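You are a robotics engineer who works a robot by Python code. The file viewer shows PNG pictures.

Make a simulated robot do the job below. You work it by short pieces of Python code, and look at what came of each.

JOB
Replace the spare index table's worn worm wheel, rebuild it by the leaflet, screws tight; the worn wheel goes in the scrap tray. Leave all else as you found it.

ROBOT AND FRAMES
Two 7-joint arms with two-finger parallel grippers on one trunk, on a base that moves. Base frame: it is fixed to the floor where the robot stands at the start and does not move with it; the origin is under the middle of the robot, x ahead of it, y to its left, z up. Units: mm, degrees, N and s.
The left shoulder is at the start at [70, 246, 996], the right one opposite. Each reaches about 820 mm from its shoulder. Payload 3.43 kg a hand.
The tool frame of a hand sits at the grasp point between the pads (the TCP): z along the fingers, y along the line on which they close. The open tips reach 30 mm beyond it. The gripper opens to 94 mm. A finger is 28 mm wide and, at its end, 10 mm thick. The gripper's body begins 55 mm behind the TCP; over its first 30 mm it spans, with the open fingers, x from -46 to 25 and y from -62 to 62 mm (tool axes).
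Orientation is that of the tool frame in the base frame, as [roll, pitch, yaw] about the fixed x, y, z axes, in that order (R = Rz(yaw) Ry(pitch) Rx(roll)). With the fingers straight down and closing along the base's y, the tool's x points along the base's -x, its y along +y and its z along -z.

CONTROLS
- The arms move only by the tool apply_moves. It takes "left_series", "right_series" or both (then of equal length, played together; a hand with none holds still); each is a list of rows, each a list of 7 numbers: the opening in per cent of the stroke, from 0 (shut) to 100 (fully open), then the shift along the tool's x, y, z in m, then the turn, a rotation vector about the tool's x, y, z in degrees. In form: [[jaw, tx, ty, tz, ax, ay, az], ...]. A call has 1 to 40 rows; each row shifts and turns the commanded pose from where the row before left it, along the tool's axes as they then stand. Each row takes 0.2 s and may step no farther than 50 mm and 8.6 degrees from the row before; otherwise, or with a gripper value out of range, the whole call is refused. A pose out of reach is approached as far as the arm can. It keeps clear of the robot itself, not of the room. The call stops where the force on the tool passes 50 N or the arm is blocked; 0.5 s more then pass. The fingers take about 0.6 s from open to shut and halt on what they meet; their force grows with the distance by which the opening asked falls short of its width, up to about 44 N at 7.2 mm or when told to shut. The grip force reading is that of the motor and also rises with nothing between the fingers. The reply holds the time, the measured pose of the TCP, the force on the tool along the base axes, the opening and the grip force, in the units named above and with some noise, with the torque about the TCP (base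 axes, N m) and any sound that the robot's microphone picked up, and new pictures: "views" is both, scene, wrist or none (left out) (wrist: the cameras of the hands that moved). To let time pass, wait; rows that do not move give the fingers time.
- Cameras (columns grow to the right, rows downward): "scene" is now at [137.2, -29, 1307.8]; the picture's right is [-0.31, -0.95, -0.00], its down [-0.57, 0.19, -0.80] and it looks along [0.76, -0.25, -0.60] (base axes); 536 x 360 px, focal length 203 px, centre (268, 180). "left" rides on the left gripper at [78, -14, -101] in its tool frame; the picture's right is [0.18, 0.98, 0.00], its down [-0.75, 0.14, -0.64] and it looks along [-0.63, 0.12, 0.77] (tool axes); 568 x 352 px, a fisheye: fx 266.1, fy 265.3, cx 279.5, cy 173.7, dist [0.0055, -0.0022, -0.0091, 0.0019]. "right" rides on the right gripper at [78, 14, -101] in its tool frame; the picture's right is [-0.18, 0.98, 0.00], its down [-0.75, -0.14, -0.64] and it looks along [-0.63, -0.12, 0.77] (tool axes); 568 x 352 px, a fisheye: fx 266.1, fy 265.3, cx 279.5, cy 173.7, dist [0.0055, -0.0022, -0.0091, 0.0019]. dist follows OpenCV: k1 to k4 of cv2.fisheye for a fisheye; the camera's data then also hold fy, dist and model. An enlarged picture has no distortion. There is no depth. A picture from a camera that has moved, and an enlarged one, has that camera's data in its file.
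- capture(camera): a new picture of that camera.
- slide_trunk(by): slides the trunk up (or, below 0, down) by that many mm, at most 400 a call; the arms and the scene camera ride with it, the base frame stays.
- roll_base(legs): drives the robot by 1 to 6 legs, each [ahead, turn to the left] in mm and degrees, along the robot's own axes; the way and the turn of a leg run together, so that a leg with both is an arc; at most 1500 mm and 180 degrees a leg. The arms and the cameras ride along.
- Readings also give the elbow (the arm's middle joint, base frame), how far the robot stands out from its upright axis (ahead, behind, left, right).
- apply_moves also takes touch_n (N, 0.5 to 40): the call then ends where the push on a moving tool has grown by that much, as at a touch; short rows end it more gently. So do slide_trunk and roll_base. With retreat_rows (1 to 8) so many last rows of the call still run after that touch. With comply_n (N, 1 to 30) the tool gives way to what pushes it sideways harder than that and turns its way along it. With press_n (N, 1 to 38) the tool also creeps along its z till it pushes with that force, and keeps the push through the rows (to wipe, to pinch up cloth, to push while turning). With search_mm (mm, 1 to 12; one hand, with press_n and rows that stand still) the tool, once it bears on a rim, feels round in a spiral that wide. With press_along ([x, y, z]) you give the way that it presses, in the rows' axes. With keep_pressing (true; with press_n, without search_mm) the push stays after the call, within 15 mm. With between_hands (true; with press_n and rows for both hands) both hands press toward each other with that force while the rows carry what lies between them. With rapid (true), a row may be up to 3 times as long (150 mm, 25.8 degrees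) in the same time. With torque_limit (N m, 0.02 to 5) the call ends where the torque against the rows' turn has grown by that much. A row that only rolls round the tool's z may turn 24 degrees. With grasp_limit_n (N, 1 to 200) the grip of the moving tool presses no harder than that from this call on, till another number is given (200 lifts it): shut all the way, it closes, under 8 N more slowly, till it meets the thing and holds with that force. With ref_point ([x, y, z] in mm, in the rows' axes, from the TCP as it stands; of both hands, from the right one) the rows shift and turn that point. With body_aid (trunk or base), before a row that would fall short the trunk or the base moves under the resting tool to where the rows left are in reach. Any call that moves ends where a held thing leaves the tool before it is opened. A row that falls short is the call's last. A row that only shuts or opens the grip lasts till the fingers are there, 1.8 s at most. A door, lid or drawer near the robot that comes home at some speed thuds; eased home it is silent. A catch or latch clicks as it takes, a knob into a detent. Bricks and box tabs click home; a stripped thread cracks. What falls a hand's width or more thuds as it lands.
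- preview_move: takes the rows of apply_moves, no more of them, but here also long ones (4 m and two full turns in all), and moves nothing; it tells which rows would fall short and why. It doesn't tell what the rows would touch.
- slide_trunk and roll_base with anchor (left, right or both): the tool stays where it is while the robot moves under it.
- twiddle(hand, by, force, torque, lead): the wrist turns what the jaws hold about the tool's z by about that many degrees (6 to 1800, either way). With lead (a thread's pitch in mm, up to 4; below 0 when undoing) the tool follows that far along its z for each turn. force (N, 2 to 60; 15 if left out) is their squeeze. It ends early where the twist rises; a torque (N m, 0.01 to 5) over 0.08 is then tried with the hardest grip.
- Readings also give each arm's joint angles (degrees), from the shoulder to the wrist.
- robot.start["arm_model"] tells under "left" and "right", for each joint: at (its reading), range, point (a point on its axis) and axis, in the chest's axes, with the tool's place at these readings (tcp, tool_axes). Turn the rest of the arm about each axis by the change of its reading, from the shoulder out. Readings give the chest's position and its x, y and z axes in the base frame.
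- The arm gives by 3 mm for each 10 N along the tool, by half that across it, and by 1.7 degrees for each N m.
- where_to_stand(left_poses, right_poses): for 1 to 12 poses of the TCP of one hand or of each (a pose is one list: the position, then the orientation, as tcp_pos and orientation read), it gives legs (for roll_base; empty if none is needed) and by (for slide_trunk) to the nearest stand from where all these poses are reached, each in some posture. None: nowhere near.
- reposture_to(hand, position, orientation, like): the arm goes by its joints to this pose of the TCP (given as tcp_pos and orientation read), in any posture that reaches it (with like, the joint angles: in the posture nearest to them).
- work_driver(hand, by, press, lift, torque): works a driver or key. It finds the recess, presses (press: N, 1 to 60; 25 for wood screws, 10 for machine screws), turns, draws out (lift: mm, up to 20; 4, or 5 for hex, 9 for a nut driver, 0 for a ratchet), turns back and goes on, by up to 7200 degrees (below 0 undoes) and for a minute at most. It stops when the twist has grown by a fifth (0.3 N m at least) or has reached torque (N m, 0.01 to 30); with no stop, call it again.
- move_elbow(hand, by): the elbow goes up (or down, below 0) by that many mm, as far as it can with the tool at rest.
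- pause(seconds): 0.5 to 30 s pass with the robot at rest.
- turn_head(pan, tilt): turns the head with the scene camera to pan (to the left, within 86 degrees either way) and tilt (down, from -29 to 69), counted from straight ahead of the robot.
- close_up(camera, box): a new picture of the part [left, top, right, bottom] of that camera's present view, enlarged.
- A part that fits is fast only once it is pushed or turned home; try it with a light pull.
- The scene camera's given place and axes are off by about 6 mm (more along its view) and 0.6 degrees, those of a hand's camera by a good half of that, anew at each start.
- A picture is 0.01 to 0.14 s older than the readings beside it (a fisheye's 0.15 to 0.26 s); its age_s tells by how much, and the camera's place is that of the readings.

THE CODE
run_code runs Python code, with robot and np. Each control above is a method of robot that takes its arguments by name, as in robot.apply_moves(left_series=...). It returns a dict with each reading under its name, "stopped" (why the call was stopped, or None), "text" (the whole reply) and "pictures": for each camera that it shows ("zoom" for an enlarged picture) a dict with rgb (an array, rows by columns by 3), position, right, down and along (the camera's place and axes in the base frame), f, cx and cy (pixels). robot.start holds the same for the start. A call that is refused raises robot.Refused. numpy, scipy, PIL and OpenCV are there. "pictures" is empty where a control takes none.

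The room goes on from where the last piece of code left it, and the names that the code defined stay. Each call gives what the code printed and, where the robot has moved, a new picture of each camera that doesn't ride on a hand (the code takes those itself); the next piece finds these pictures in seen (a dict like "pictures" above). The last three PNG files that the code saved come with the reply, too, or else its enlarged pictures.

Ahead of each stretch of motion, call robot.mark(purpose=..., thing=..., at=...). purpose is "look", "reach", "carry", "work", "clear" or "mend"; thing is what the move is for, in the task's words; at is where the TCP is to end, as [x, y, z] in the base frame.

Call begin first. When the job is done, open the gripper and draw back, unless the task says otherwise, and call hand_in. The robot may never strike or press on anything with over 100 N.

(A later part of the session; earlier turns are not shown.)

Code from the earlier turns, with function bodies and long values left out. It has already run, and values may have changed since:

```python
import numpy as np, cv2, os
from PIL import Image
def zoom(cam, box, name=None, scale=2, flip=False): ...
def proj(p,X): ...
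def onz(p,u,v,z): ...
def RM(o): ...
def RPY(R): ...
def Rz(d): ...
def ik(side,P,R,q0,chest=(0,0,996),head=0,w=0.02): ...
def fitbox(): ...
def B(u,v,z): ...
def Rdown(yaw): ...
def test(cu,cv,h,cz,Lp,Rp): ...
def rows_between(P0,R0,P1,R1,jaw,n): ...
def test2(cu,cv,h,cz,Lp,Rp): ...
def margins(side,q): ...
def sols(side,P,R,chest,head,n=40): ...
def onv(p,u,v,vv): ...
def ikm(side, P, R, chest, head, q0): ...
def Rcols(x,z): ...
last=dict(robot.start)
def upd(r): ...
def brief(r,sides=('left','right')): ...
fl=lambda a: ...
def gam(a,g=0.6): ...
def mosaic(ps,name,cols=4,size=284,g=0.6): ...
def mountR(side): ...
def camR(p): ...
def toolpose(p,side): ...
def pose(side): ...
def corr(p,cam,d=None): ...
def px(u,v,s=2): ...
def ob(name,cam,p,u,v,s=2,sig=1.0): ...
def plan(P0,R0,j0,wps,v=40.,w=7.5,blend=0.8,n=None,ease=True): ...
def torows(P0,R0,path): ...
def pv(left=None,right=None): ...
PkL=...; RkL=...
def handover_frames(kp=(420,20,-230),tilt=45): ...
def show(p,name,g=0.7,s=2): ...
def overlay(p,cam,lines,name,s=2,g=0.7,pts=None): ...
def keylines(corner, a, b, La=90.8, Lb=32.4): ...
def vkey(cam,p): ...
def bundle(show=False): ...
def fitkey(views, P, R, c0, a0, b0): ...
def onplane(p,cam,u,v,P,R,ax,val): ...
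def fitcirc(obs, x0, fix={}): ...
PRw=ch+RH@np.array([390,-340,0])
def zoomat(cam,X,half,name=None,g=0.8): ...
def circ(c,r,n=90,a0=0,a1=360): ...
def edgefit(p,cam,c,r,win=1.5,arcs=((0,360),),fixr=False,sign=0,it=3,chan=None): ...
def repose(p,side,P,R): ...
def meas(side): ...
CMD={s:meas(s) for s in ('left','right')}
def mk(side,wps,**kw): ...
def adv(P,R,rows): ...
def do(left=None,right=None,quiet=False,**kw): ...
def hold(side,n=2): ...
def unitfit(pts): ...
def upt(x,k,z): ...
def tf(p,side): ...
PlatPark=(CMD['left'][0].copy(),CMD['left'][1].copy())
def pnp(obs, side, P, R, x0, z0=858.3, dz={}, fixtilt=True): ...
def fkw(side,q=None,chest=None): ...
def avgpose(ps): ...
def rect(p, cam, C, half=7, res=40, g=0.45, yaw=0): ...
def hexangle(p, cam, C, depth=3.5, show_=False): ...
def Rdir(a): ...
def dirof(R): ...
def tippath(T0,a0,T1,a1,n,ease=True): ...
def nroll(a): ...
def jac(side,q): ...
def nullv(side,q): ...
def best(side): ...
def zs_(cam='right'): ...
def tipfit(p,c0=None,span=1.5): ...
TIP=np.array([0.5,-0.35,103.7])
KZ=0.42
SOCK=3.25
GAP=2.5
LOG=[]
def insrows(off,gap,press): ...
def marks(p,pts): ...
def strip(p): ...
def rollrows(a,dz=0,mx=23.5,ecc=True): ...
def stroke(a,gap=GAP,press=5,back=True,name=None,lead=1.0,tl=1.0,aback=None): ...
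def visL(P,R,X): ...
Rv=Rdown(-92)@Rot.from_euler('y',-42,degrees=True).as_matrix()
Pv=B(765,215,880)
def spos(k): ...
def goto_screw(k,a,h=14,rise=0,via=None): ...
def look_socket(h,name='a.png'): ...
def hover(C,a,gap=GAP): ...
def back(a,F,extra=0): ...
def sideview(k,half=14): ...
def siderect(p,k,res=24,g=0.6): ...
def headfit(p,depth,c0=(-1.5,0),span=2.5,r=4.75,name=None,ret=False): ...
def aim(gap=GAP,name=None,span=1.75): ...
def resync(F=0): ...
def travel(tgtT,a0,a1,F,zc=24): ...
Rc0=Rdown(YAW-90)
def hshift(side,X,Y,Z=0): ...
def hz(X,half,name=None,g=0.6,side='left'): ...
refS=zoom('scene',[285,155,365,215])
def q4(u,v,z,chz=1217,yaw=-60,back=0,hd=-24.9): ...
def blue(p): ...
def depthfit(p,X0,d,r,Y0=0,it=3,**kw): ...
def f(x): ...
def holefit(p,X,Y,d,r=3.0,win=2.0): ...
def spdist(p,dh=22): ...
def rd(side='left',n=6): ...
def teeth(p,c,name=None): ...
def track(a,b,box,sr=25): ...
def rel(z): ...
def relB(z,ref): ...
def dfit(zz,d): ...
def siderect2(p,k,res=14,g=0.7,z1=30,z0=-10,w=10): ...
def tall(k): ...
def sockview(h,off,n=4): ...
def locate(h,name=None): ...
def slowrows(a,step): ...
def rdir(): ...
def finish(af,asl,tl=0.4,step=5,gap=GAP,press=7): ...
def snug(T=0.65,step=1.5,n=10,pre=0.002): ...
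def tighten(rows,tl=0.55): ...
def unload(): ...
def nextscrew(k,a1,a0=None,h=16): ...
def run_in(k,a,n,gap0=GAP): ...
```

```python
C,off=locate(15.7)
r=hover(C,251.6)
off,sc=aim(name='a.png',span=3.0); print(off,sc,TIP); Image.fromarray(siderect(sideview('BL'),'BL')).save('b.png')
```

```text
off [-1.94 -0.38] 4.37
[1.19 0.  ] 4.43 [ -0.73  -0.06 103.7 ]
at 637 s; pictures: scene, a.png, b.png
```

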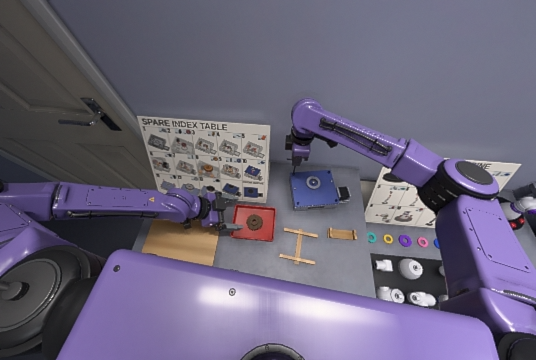

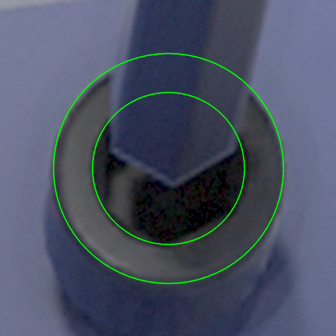

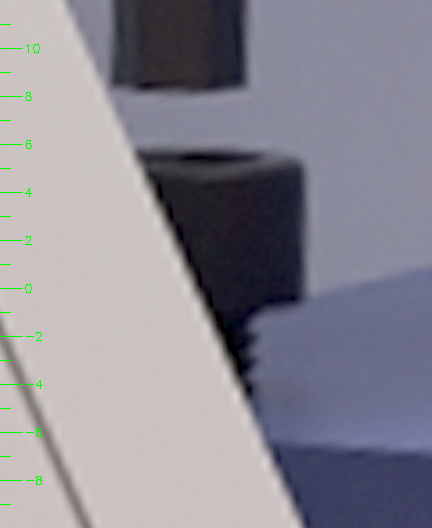

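```python
robot.mark(purpose='work',thing='back left screw',at=fl(CMD['right'][0]+[0,0,-7]))
z=stroke(-143.6,gap=3.0,press=5,name='a.png',tl=0.35,aback=-184)
if z is not None: run_in('BL',184,4)
```

```text
t=639.8 tip=[-0.73 -0.06] aim=[ 1.   -0.06] F=[ 0.39 -1.65  5.05] Tz=-0.01 floor=960.38 zread=961.0 in=[-0.38 -0.56] w=4.2 q7=140.2 el=1226.5  []
t=645.7 tip=[-0.82 -0.29] aim=[-0.62  0.44] F=[ 0.34 -2.95  6.92] Tz=0.0 floor=960.68 zread=960.3 in=[-0.5 -0.5] w=4.2 q7=140.5 el=1224.5  []
t=651.8 tip=[-1.12 -0.38] aim=[1.19 0.19] F=[ 0.51 -1.23  4.9 ] Tz=0.0 floor=960.12 zread=959.8 in=[-0.31 -0.38] w=4.2 q7=141.0 el=1215.3  []
t=657.6 tip=[-1.17 -0.45] aim=[-0.87 -0.56] F=[ 0.52 -2.36  4.86] Tz=0.0 floor=959.55 zread=959.9 in=[-0.25 -0.62] w=4.2 q7=141.3 el=1211.4  []
t=663.6 tip=[-1.29 -0.57] aim=[-0.06  0.75] F=[ 0.62 -2.76  6.3 ] Tz=0.03 floor=959.59 zread=958.7 in=[-0.56 -0.12] w=4.2 q7=141.6 el=1208.8  []
at 666 s; pictures: scene, a.png, b.png
```

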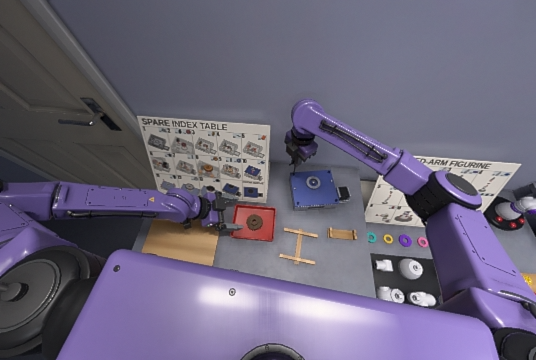

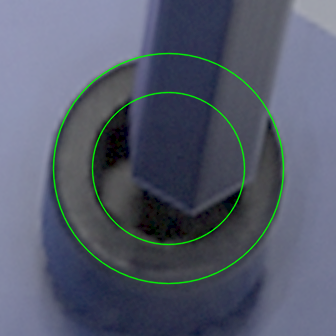

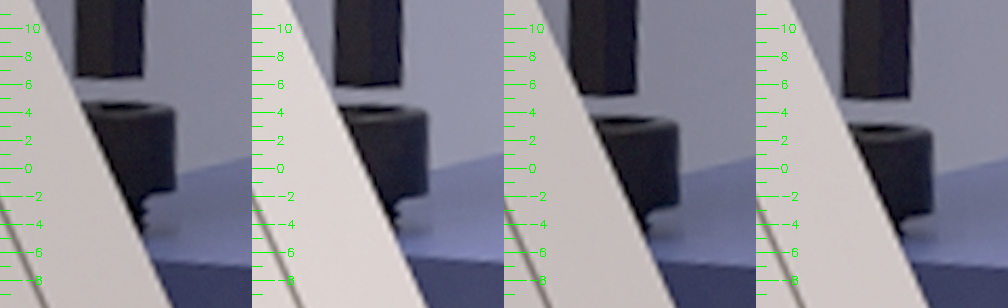

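```python
run_in('BL',184,3)
```

```text
t=669.3 tip=[-1.62 -0.5 ] aim=[ 0.88 -0.56] F=[ 0.69 -2.62  4.63] Tz=-0.04 floor=958.92 zread=958.2 in=[-0.38 -0.5 ] w=4.2 q7=142.5 el=1202.1  []
t=675.1 tip=[-1.81 -0.5 ] aim=[-0.25 -0.81] F=[ 0.42 -1.88  4.13] Tz=0.03 floor=958.05 zread=957.9 in=[-0.94 -0.62] w=4.2 q7=142.0 el=1198.8  []
t=681.0 tip=[-2.44 -0.57] aim=[1.38 0.06] F=[ 0.68 -2.55  7.07] Tz=0.01 floor=958.40 zread=957.2 in=[-0.12 -0.5 ] w=4.2 q7=142.7 el=1192.9  []
at 684 s; pictures: scene, a.png, b.png
```

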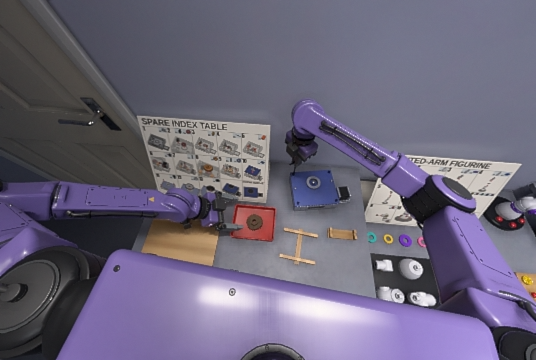

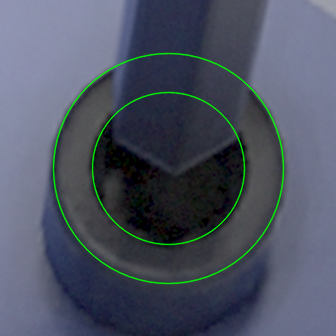

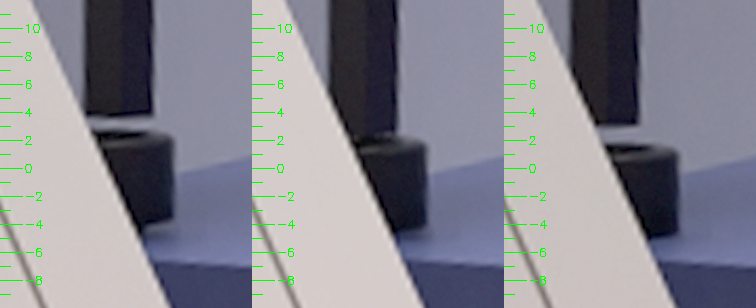

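```python
t,ts=tipfit(zs_(),span=2.5); print(t,ts)
if ts>2.8: TIP[:2]=t
off,sc=aim(1.8,span=2.5); print(off,sc); Image.fromarray(sockview(1.8,off)).save('c.png')
r=finish(30,125,tl=0.57,gap=1.8,press=6)
Image.fromarray(siderect(sideview('BL'),'BL')).save('b.png')
```

```text
[-2.57 -0.47] 3.35
[0.62 0.75] 4.34
32 rows, aim [0.62 0.75]
691.3 stopped in row 24 (right hand): the torque grew by the amount asked; the commanded pose is now the measured one turned 109.2 F [0.2, -2.0, 0.3] T [-0.09, 0.01, 0.25] w 4.6 {}
at 691 s; pictures: scene, c.png, a.png, b.png
```

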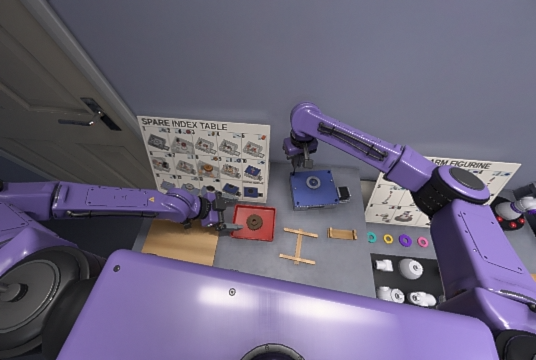

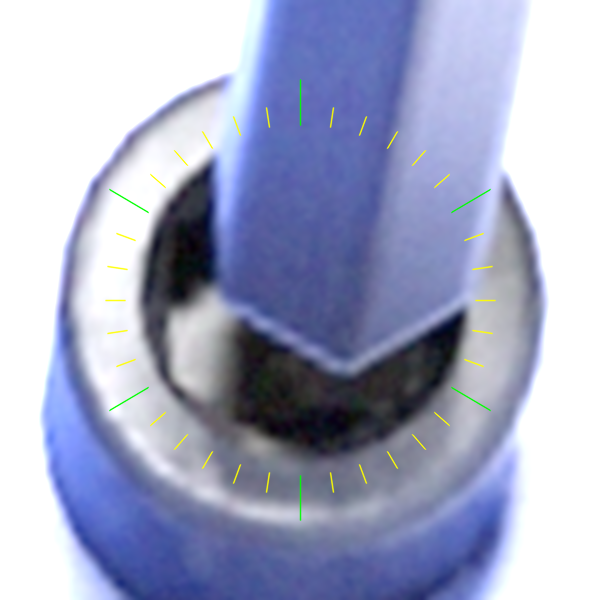

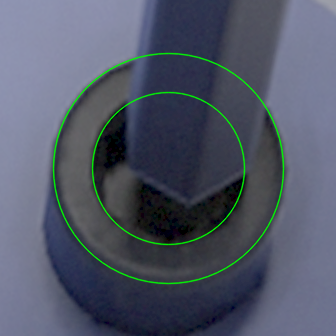

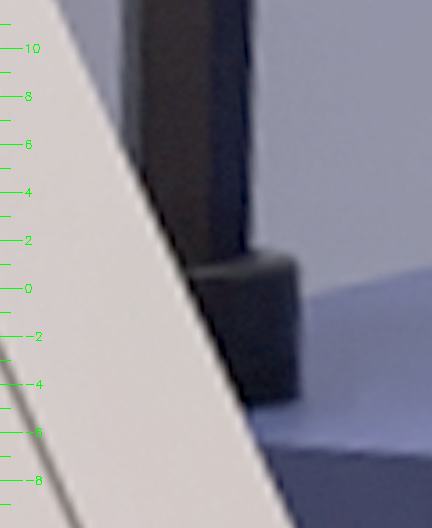

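```python
r=snug(T=0.63,step=4,n=3,pre=0.002)
r=unload()
print(PlatPark[0],PkL,RPY(RkL))
P,R=CMD['right']; up=r['right_ft_force'][2]*KZ+SOCK
RPk=(PRw+[0,0,20],Rdir(215))
rr=mk('right',[(P+[0,0,up+8],R,0,6),(P+[-15,-8,up+45],R,0,22),(RPk[0],RPk[1],0,42)],blend=0.6)
tgP=PlatPark[0]+[0,0,22]
ll=mk('left',[(Pv+[5,15,18],Rv,100,14),(tgP+[-4,-14,18],Rc0,100,25),(tgP,Rc0,100,10)],w=6)
print(len(ll),len(rr)); pv(left=ll,right=rr)
```

```text
[(np.float64(3.3), 0.6, 4.8), (np.float64(7.1), 0.63, 5.0), (np.float64(11.1), 0.6, 5.7)] [2.3, -1.1, 3.2] 693.2 []
unload 9.8 [-0.04, 0.03, 0.16] 4.3 [-0.6, -0.5, 4.5] 180.12096858393065
[832.11  27.45 845.98] [ 497.81 -393.1   829.38] [179.93  -0.03  37.18]
13 14
preview 14 rows: every row is in reach
at 694 s; pictures: scene
```

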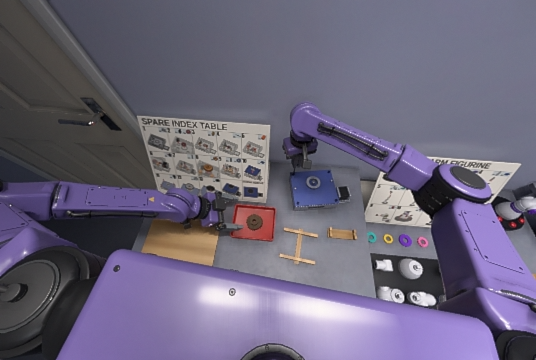

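```python
Image.fromarray(np.hstack([siderect(sideview(k),k,res=16) for k in ('FL','FR','BL','BR')])).save('c.png')
robot.mark(purpose='reach',thing='platter',at=fl(tgP))
r=do(left=ll,right=rr)
z=hz([0,0,-39],52,'a.png'); pz=tf(z,'left')
cP=edgefit(pz,'left',[0,0,-39],33.3,win=4,arcs=((-80,80),(100,260)),sign=1,it=7); print(cP)
```

```text
t=697.3 stopped=None
 left: P=[829.3, 28.7, 867.0] O=[-179.9, 0.1, 80.3] F=[0.2, 0.2, -0.3] T=[0.02, 0.0, -0.04] w=92.4 gf=0.0 q=[103.5, 67.0, 34.4, 129.7, -99.3, -63.6, 10.9]
 right: P=[636.6, -555.9, 1060.9] O=[179.7, 0.1, -145.3] F=[-0.1, -0.3, -0.2] T=[0.02, -0.01, -0.01] w=4.2 gf=44.1 q=[72.6, 86.7, 106.7, 126.6, -55.5, -109.7, 15.6]
 {"left joints allow a turn about the tool's z of": [250.0, -160.0], "right joints allow a turn about the tool's z of": [150.0, -180.0], 'robot x, y, heading': [421.9, -83.3, -24.9], 'chest position': [425.6, -81.4, 1255.2]}
   left cmd [832.1  27.5 868. ] [180.   0.  80.] meas-cmd [-2.8  0.7 -0.9] [-0.05  0.09  0.26] 
   right cmd [ 637.6 -554.9 1060. ] [-180.    0. -145.] meas-cmd [-1.3 -1.1  0.3] [ 0.29  0.11 -0.29] 
(array([ -1.2 ,   3.42, -39.  ]), np.float64(34.38537797879106), 0.048645689267843295, 101)
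at 697 s; pictures: scene, c.png, a.png
```

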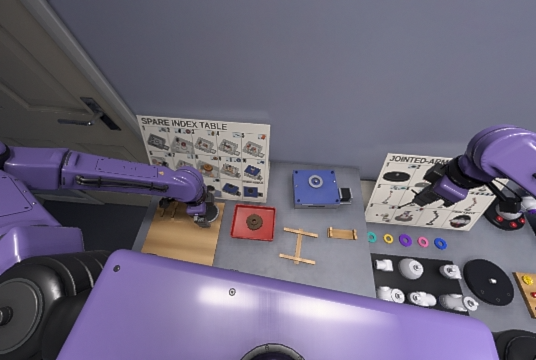

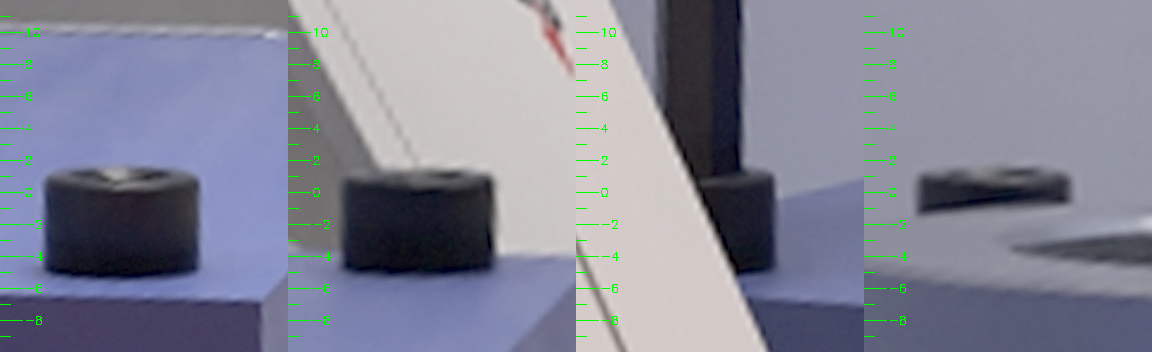

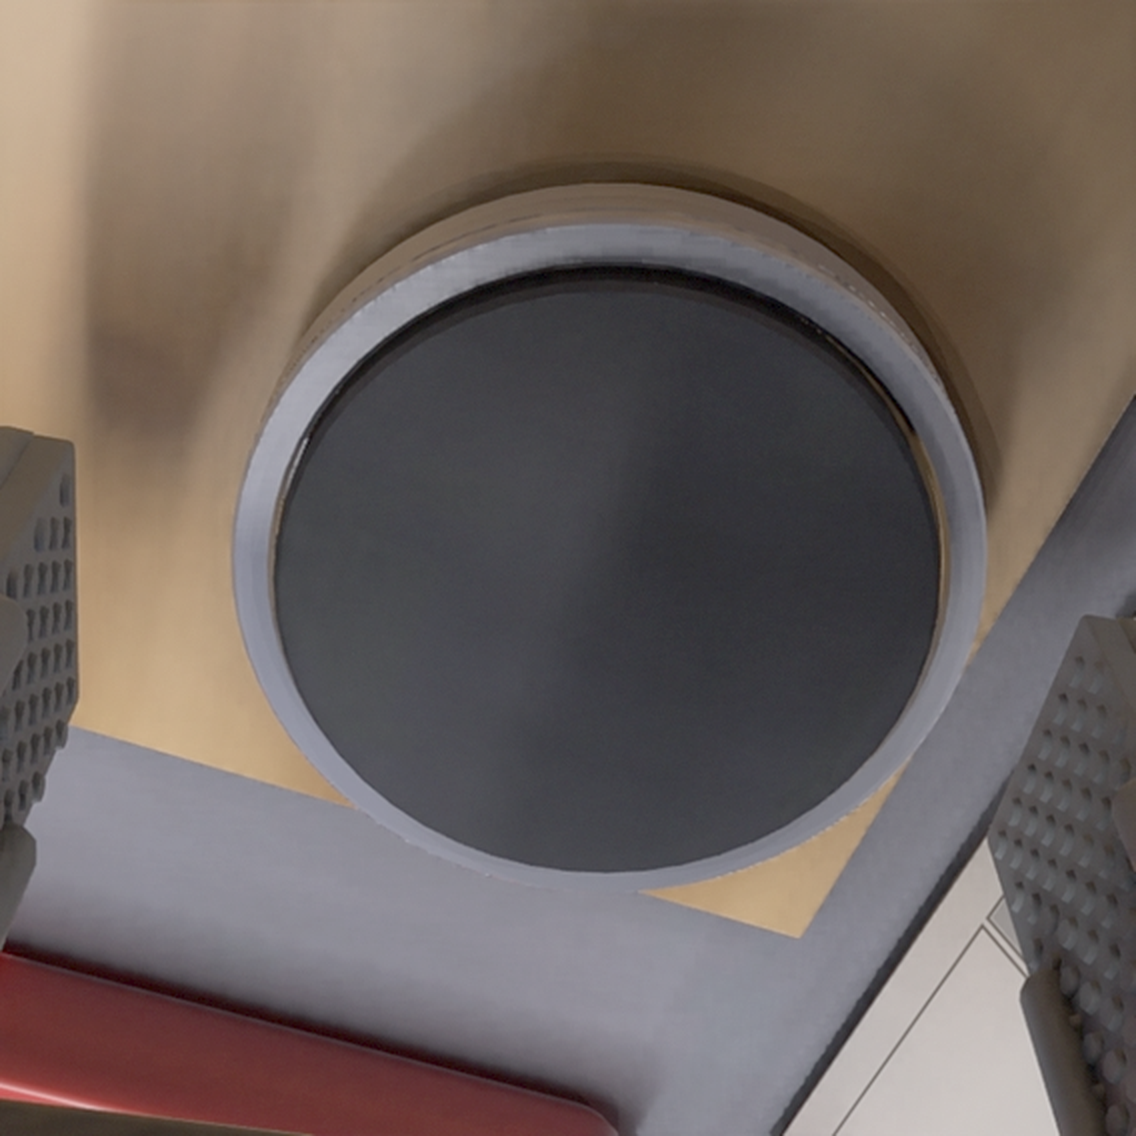

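```python
c1=edgefit(pz,'left',[-1,3,-39],33.3,win=2.5,arcs=((-85,85),),sign=1,it=6); print(c1)
s=33.25/c1[1]; cam=corr(pz,'left')['position']; cP=cam+(c1[0]-cam)*s; print(cP)
tg=hshift('left',cP[0],cP[1],cP[2]+17.3)
r=do(left=mk('left',[(tg,Rc0,96,7)],ease=False)+[[0,0,0,0,0,0,0]]*2)
z=hz([0,0,-17],52,'a.png'); pz=tf(z,'left')
c1=edgefit(pz,'left',[0,0,-17],33.3,win=2.5,arcs=((-80,80),),sign=1,it=6); print(c1)
```

```text
(array([ -0.42,   3.38, -39.  ]), np.float64(33.74986985601377), 0.022314796837001438, 57)
[ -1.63   3.13 -36.85]
t=699.3 stopped=None
 left: P=[833.0, 29.2, 847.7] O=[-179.8, 0.1, 80.3] F=[-0.8, 0.1, -0.4] T=[0.02, 0.0, -0.01] w=75.5 gf=44.1 q=[100.4, 64.3, 34.3, 126.7, -101.8, -60.0, 11.0]
 {"left joints allow a turn about the tool's z of": [250.0, -160.0], 'robot x, y, heading': [421.9, -83.3, -24.9], 'chest position': [424.6, -81.2, 1256.0]}{'left_mean force': [0.21, 0.05, 0.49], 'right_mean force': [0.13, -0.11, -0.24]}
   left cmd [835.5  28.5 848.4] [180.   0.  80.] meas-cmd [-2.6  0.1 -0.9] [-0.07  0.23  0.25] 
(array([  0.16,  -0.03, -17.  ]), np.float64(33.16719824092729), 0.022796750333178295, 54)
at 699 s; pictures: scene, a.png
```

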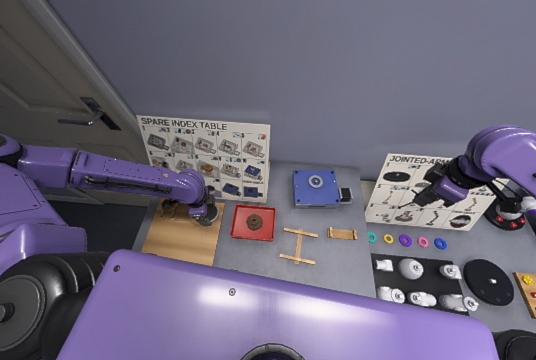

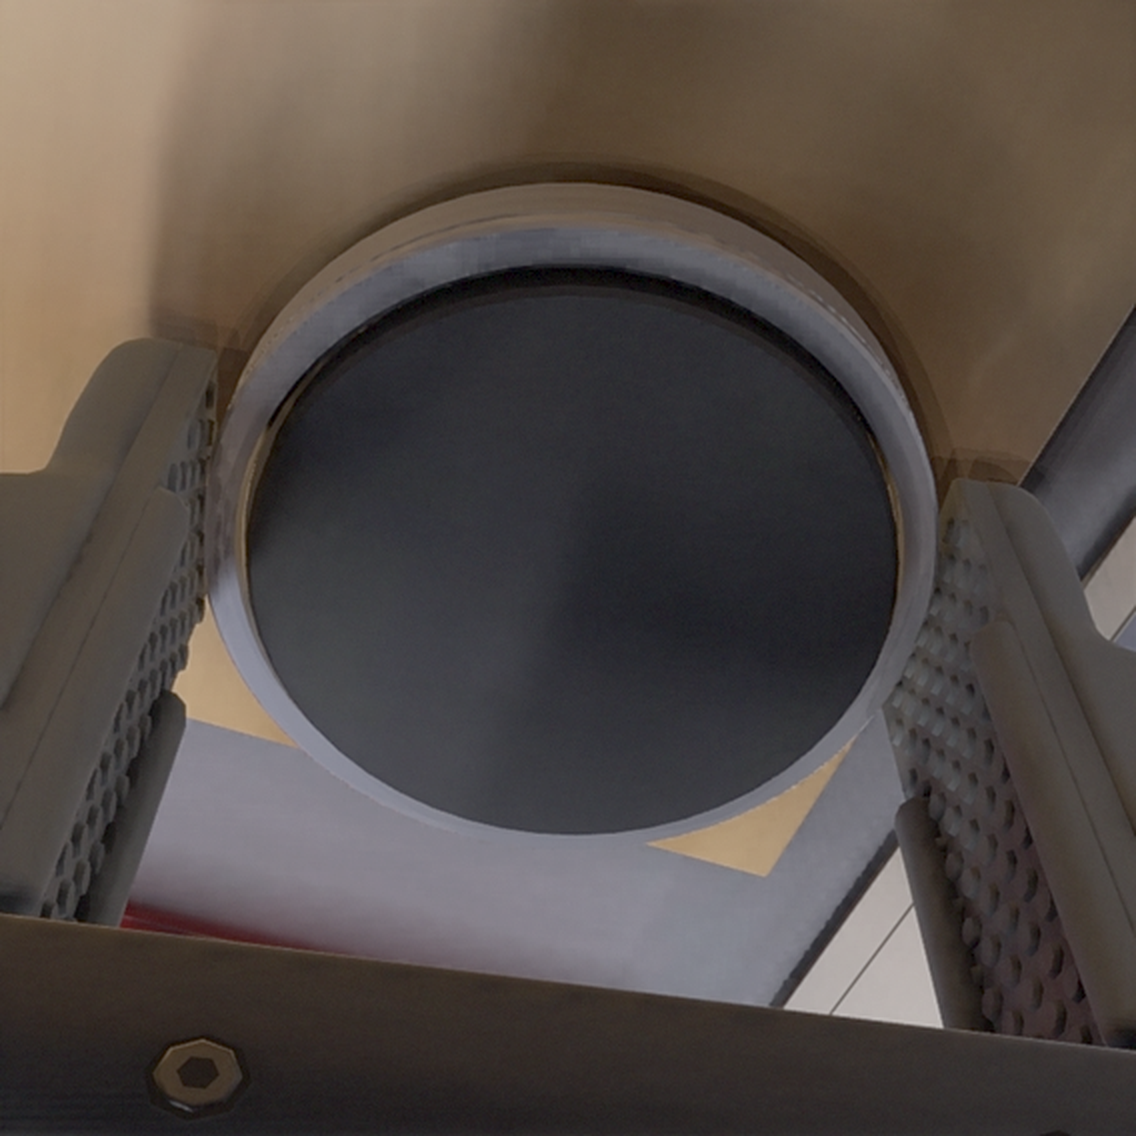

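```python
tg=np.array([835.0,-371.0,919.0])
robot.mark(purpose='carry',thing='platter',at=fl(tg))
P,R=CMD['left']
rows=mk('left',[(P+[0,0,26],Rc0,0,12),(B(775,250,895),Rc0,0,32),(B(800,105,922),Rc0,0,42),(tg+[-5,8,9],Rc0,0,38),(tg,Rc0,0,9)],blend=0.8)
if pv(left=rows):
    r=do(left=rows)
    pFull=robot.capture(camera='left')['pictures']['left']
    Image.fromarray(rect(tf(pFull,'left'),'left',[0,0,-61],half=100,res=5,g=0.7)).save('b.png')
    PTS={'dL':(-70.3,-16.3),'dR':(69,4),'BL':(-69,43),'FL':(-69,-75),'BR':(69,43),'FR':(69,-75)}; ims=[]; ZZ={}
    for k,(X,Y) in PTS.items():
        ZZ[k]=hz([X,Y,-61],14); ims.append(rect(tf(ZZ[k],'left'),'left',[X,Y,-61],half=9,res=20,g=0.6))
    Image.fromarray(np.vstack([np.hstack(ims[:3]),np.hstack(ims[3:])])).save('a.png')
```

```text
preview 16 rows: every row is in reach
t=702.9 stopped=None
 left: P=[833.6, -370.0, 918.1] O=[-179.6, 0.1, 80.2] F=[-0.3, 0.1, -0.7] T=[0.01, 0.01, 0.0] w=75.5 gf=43.8 q=[87.7, -6.3, 65.3, 64.1, -58.1, -79.3, 16.3]
 {"left joints allow a turn about the tool's z of": [190.0, -170.0], 'robot x, y, heading': [421.9, -83.3, -24.9], 'chest position': [426.1, -81.2, 1258.3]}
   left cmd [ 835. -371.  919.] [180.   0.  80.] meas-cmd [-1.4  0.2 -0.1] [0.03 0.33 0.12]
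at 703 s; pictures: scene, b.png, a.png
```

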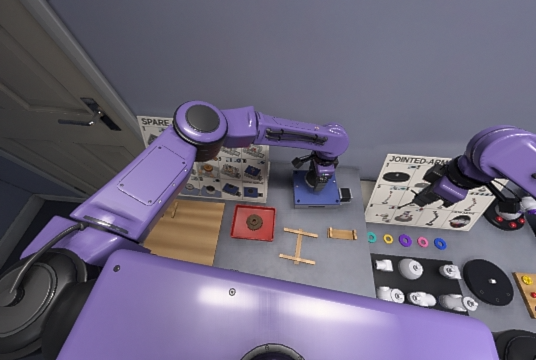

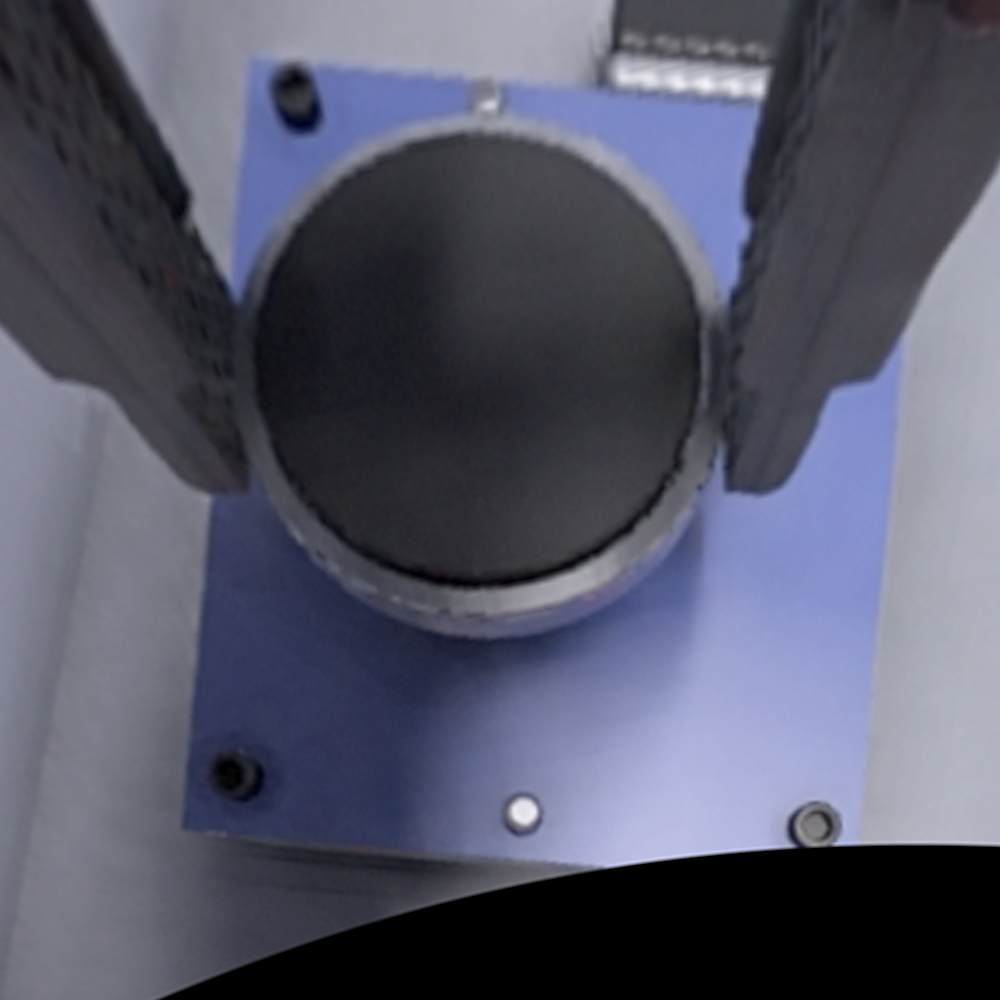

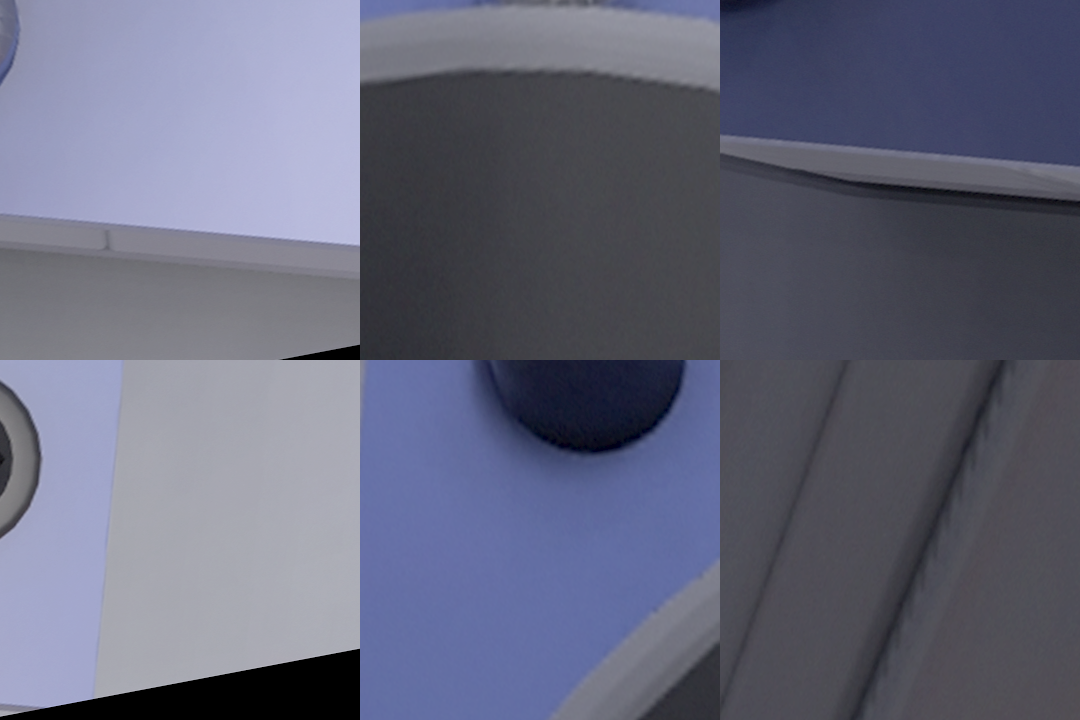

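```python
zoom('scene',[280,150,370,220],'a.png')
zk=zoom('right',[232,40,332,160],'b.png'); print(tipfit(zoom('right',[262,52,302,96]),span=3.5),TIP)
show(pFull,'c.png')
print(last['right_grip_width'],[k for k in last if 'sound' in k or 'hear' in k or 'mic' in k])
```

```text
(array([-1.27, -2.94]), np.float64(2.11)) [ -2.57  -0.47 103.7 ]
4.2 []
at 703 s; pictures: a.png, b.png, c.png
```

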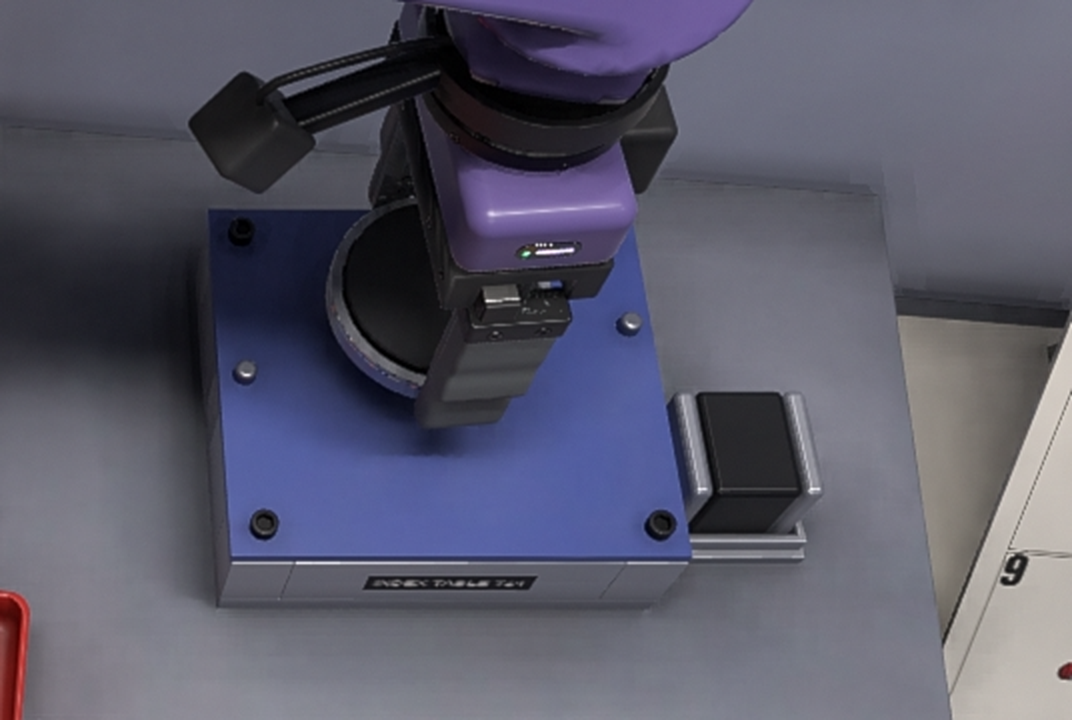

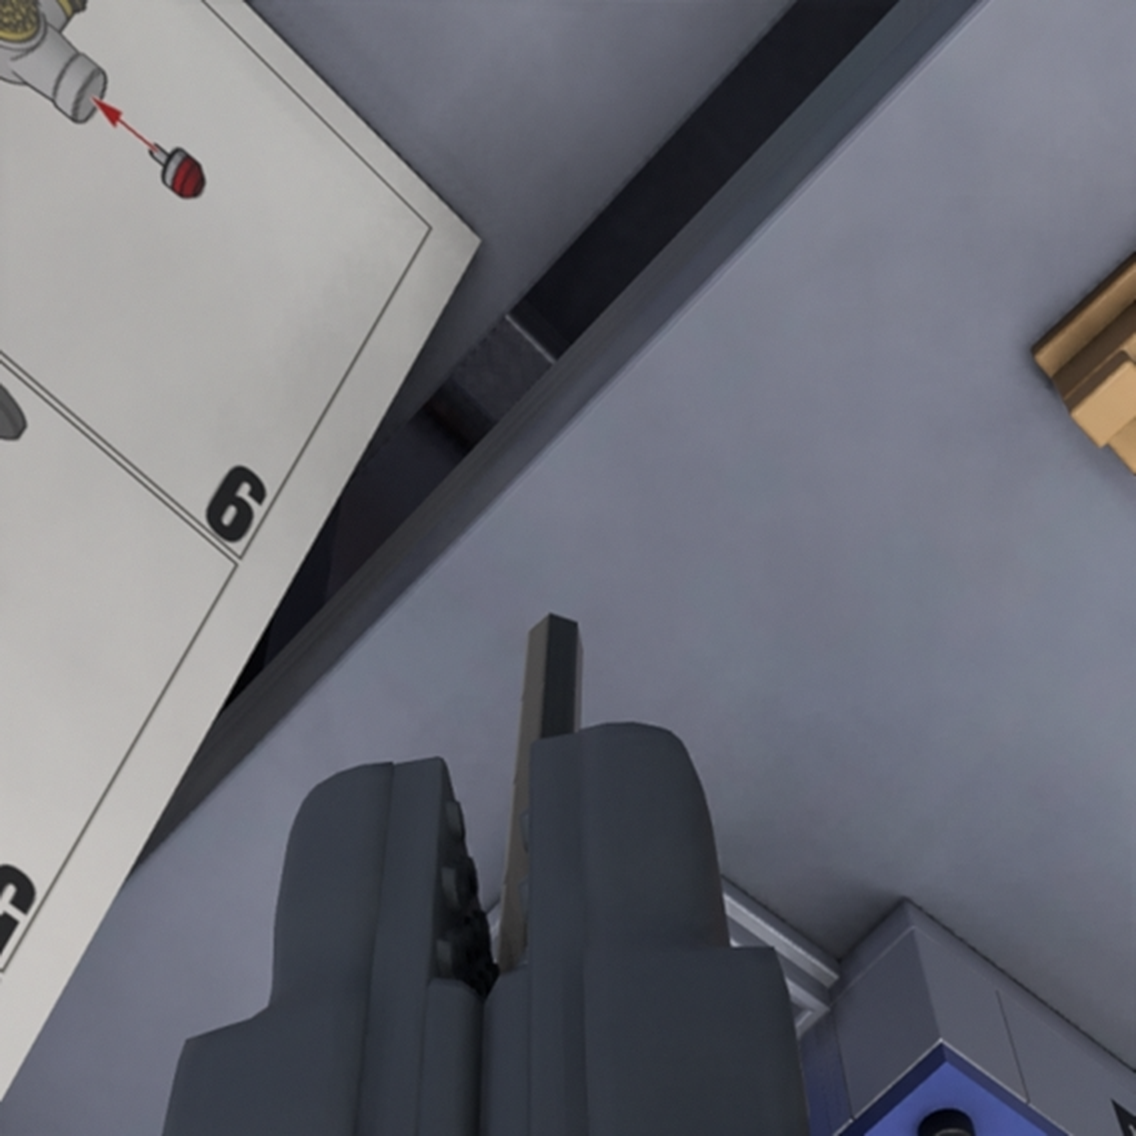

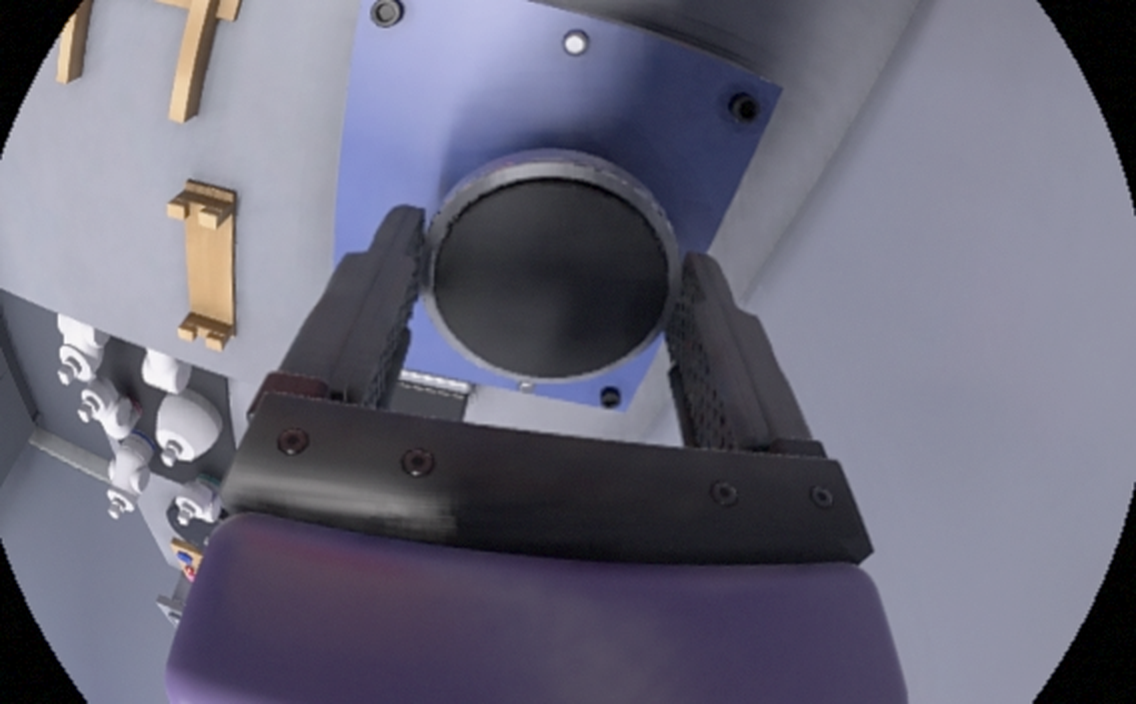

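```python
print(last['time_s'],meas('left')[0],meas('right')[0],CMD['left'][0],CMD['right'][0])
zk=zoom('right',[232,40,332,160]); pk=corr(tf(zk,'right'),'right')
for L in (104,100,96,110): print(L,onz(pk,*px(551,614),-L).round(1),onz(pk,*px(529,632),-L).round(1),onz(pk,*px(577,623),-L).round(1))
Pr,Rr=meas('right')
zs=zoomat('scene',Pr+[0,0,-45],75,'a.png',g=0.7)
pcs=corr(zs,'scene')
print([ (proj(pcs,Pr+Rr@np.array(v))*2).round() for v in ([0,0,30],[0,0,104],[-20,0,102],[0,0,10],[-30,0,10])])
zoom('right',[262,85,302,125],'b.png')
```

```text
702.9 [ 833.61 -370.78  918.94] [ 636.74 -556.22 1060.27] [ 835. -371.  919.] [ 637.62 -554.93 1060.  ]
104 [  10.7   -0.  -104. ] [  12.1   -2.5 -104. ] [  12.1    2.3 -104. ]
100 [   8.9    0.3 -100. ] [  10.3   -2.1 -100. ] [  10.3    2.6 -100. ]
96 [  7.1   0.6 -96. ] [  8.5  -1.8 -96. ] [  8.5   2.8 -96. ]
110 [  13.3   -0.5 -110. ] [  14.8   -3.  -110. ] [  14.8    1.9 -110. ]
[array([594., 327.]), array([330., 483.]), array([233., 412.]), array([677., 278.]), array([492., 167.])]
at 703 s; pictures: a.png, b.png
```

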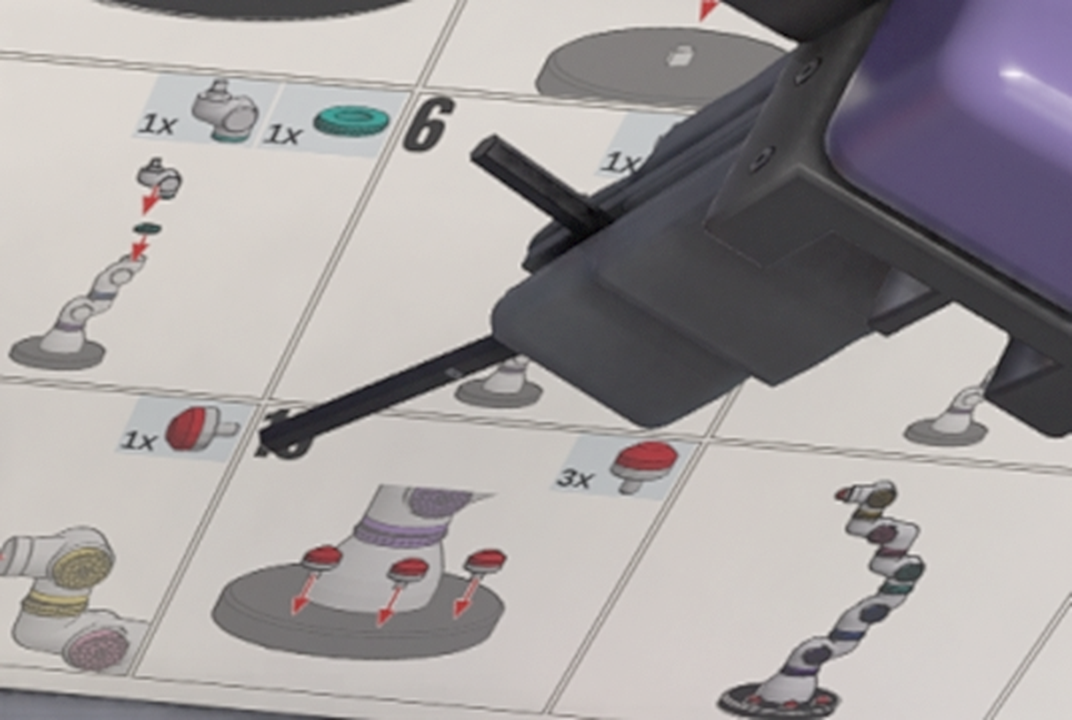

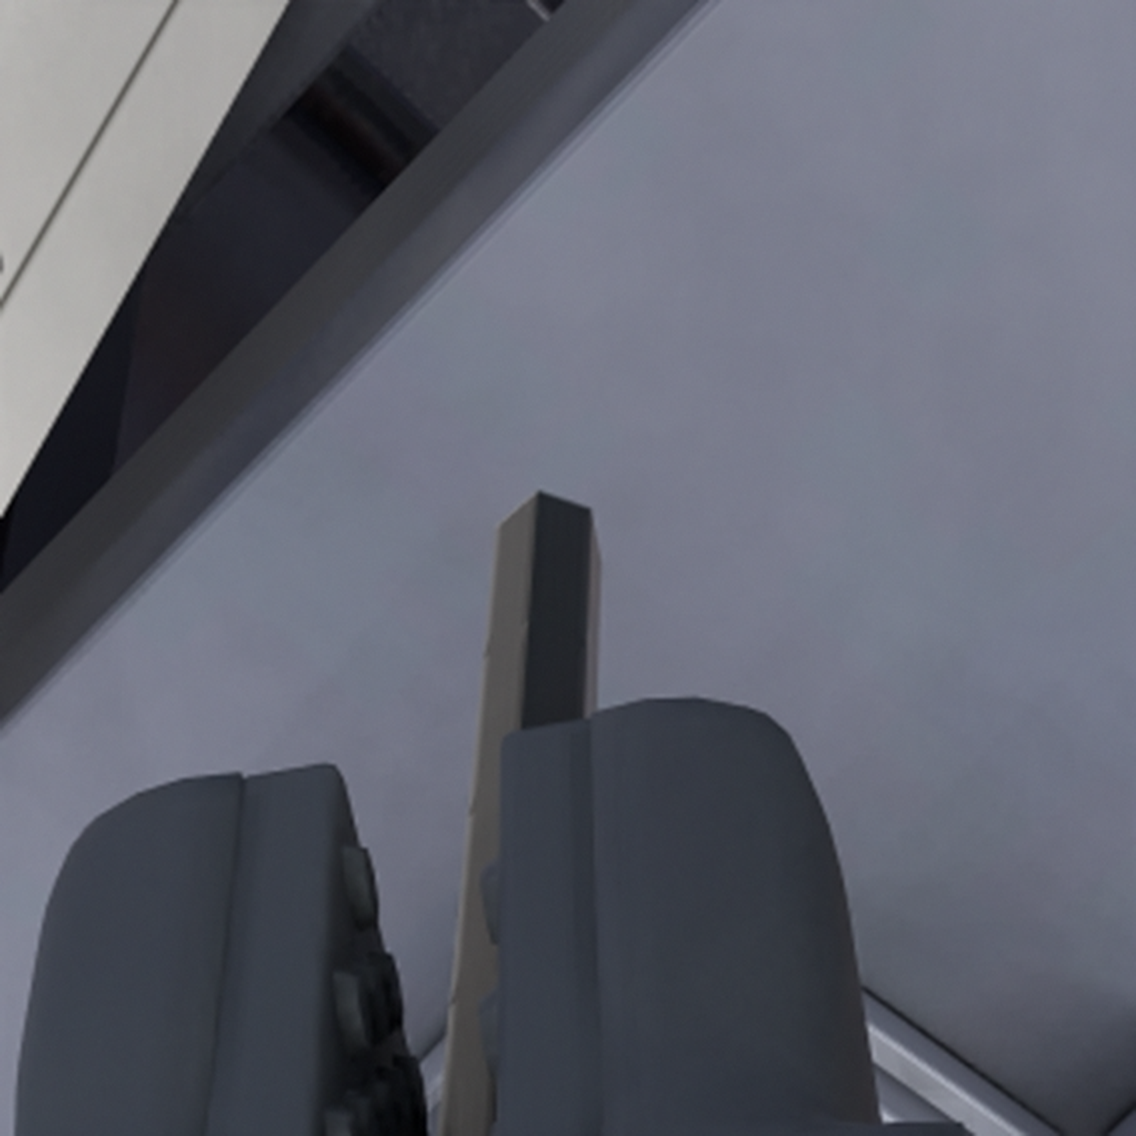

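```python
PTS={'dL':(-62.7,-4.3),'dR':(80,2.5),'BL':(-54.7,53.5),'FL':(-64.8,-63),'BR':(83.5,41.5)}; ims=[]; ZZ={}
for k,(X,Y) in PTS.items():
    ZZ[k]=hz([X,Y,-60.5],14); ims.append(rect(tf(ZZ[k],'left'),'left',[X,Y,-60.5],half=8,res=22,g=0.6))
ims.append(ims[0]*0)
Image.fromarray(np.vstack([np.hstack(ims[:3]),np.hstack(ims[3:])])).save('a.png')
FIT={}
for k,r0,arcs,sg in (('dL',2.4,((0,360),),-1),('BL',4.8,((20,160),(200,340)),0),('FL',4.8,((0,360),),0),('BR',4.8,((50,100),(-100,-50),(-50,50)),0)):
    X,Y=PTS[k]; FIT[k]=edgefit(tf(ZZ[k],'left'),'left',[X,Y,-60.5],r0,win=1.2,arcs=arcs,sign=sg,it=5); print(k,FIT[k])
pn=zoom('scene',[285,155,365,215])
Xn=np.array([818.5+5.5,-368.3-9.5,-15.0])
def urect(p,x,z): return rect(p,'scene',upt(x,(-15,-85),z),half=62,res=4.3,g=0.8,yaw=x[2])
Image.fromarray(np.hstack([urect(refS,np.array([818.5,-368.3,-10]),846),urect(pn,Xn,846)])).save('b.png')
```

```text
dL (array([-62.13,  -4.27, -60.5 ]), np.float64(2.3721696422398733), 0.028468827150117004, 120)
BL (array([-54.6 ,  54.26, -60.5 ]), np.float64(4.750286202688241), 0.09025726083590069, 92)
FL (array([-64.94, -63.4 , -60.5 ]), np.float64(4.551058786026687), 0.054452726141781316, 112)
BR (array([ 82.92,  42.09, -60.5 ]), np.float64(4.822847675177273), 0.02076770552780971, 65)
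at 703 s; pictures: a.png, b.png
```

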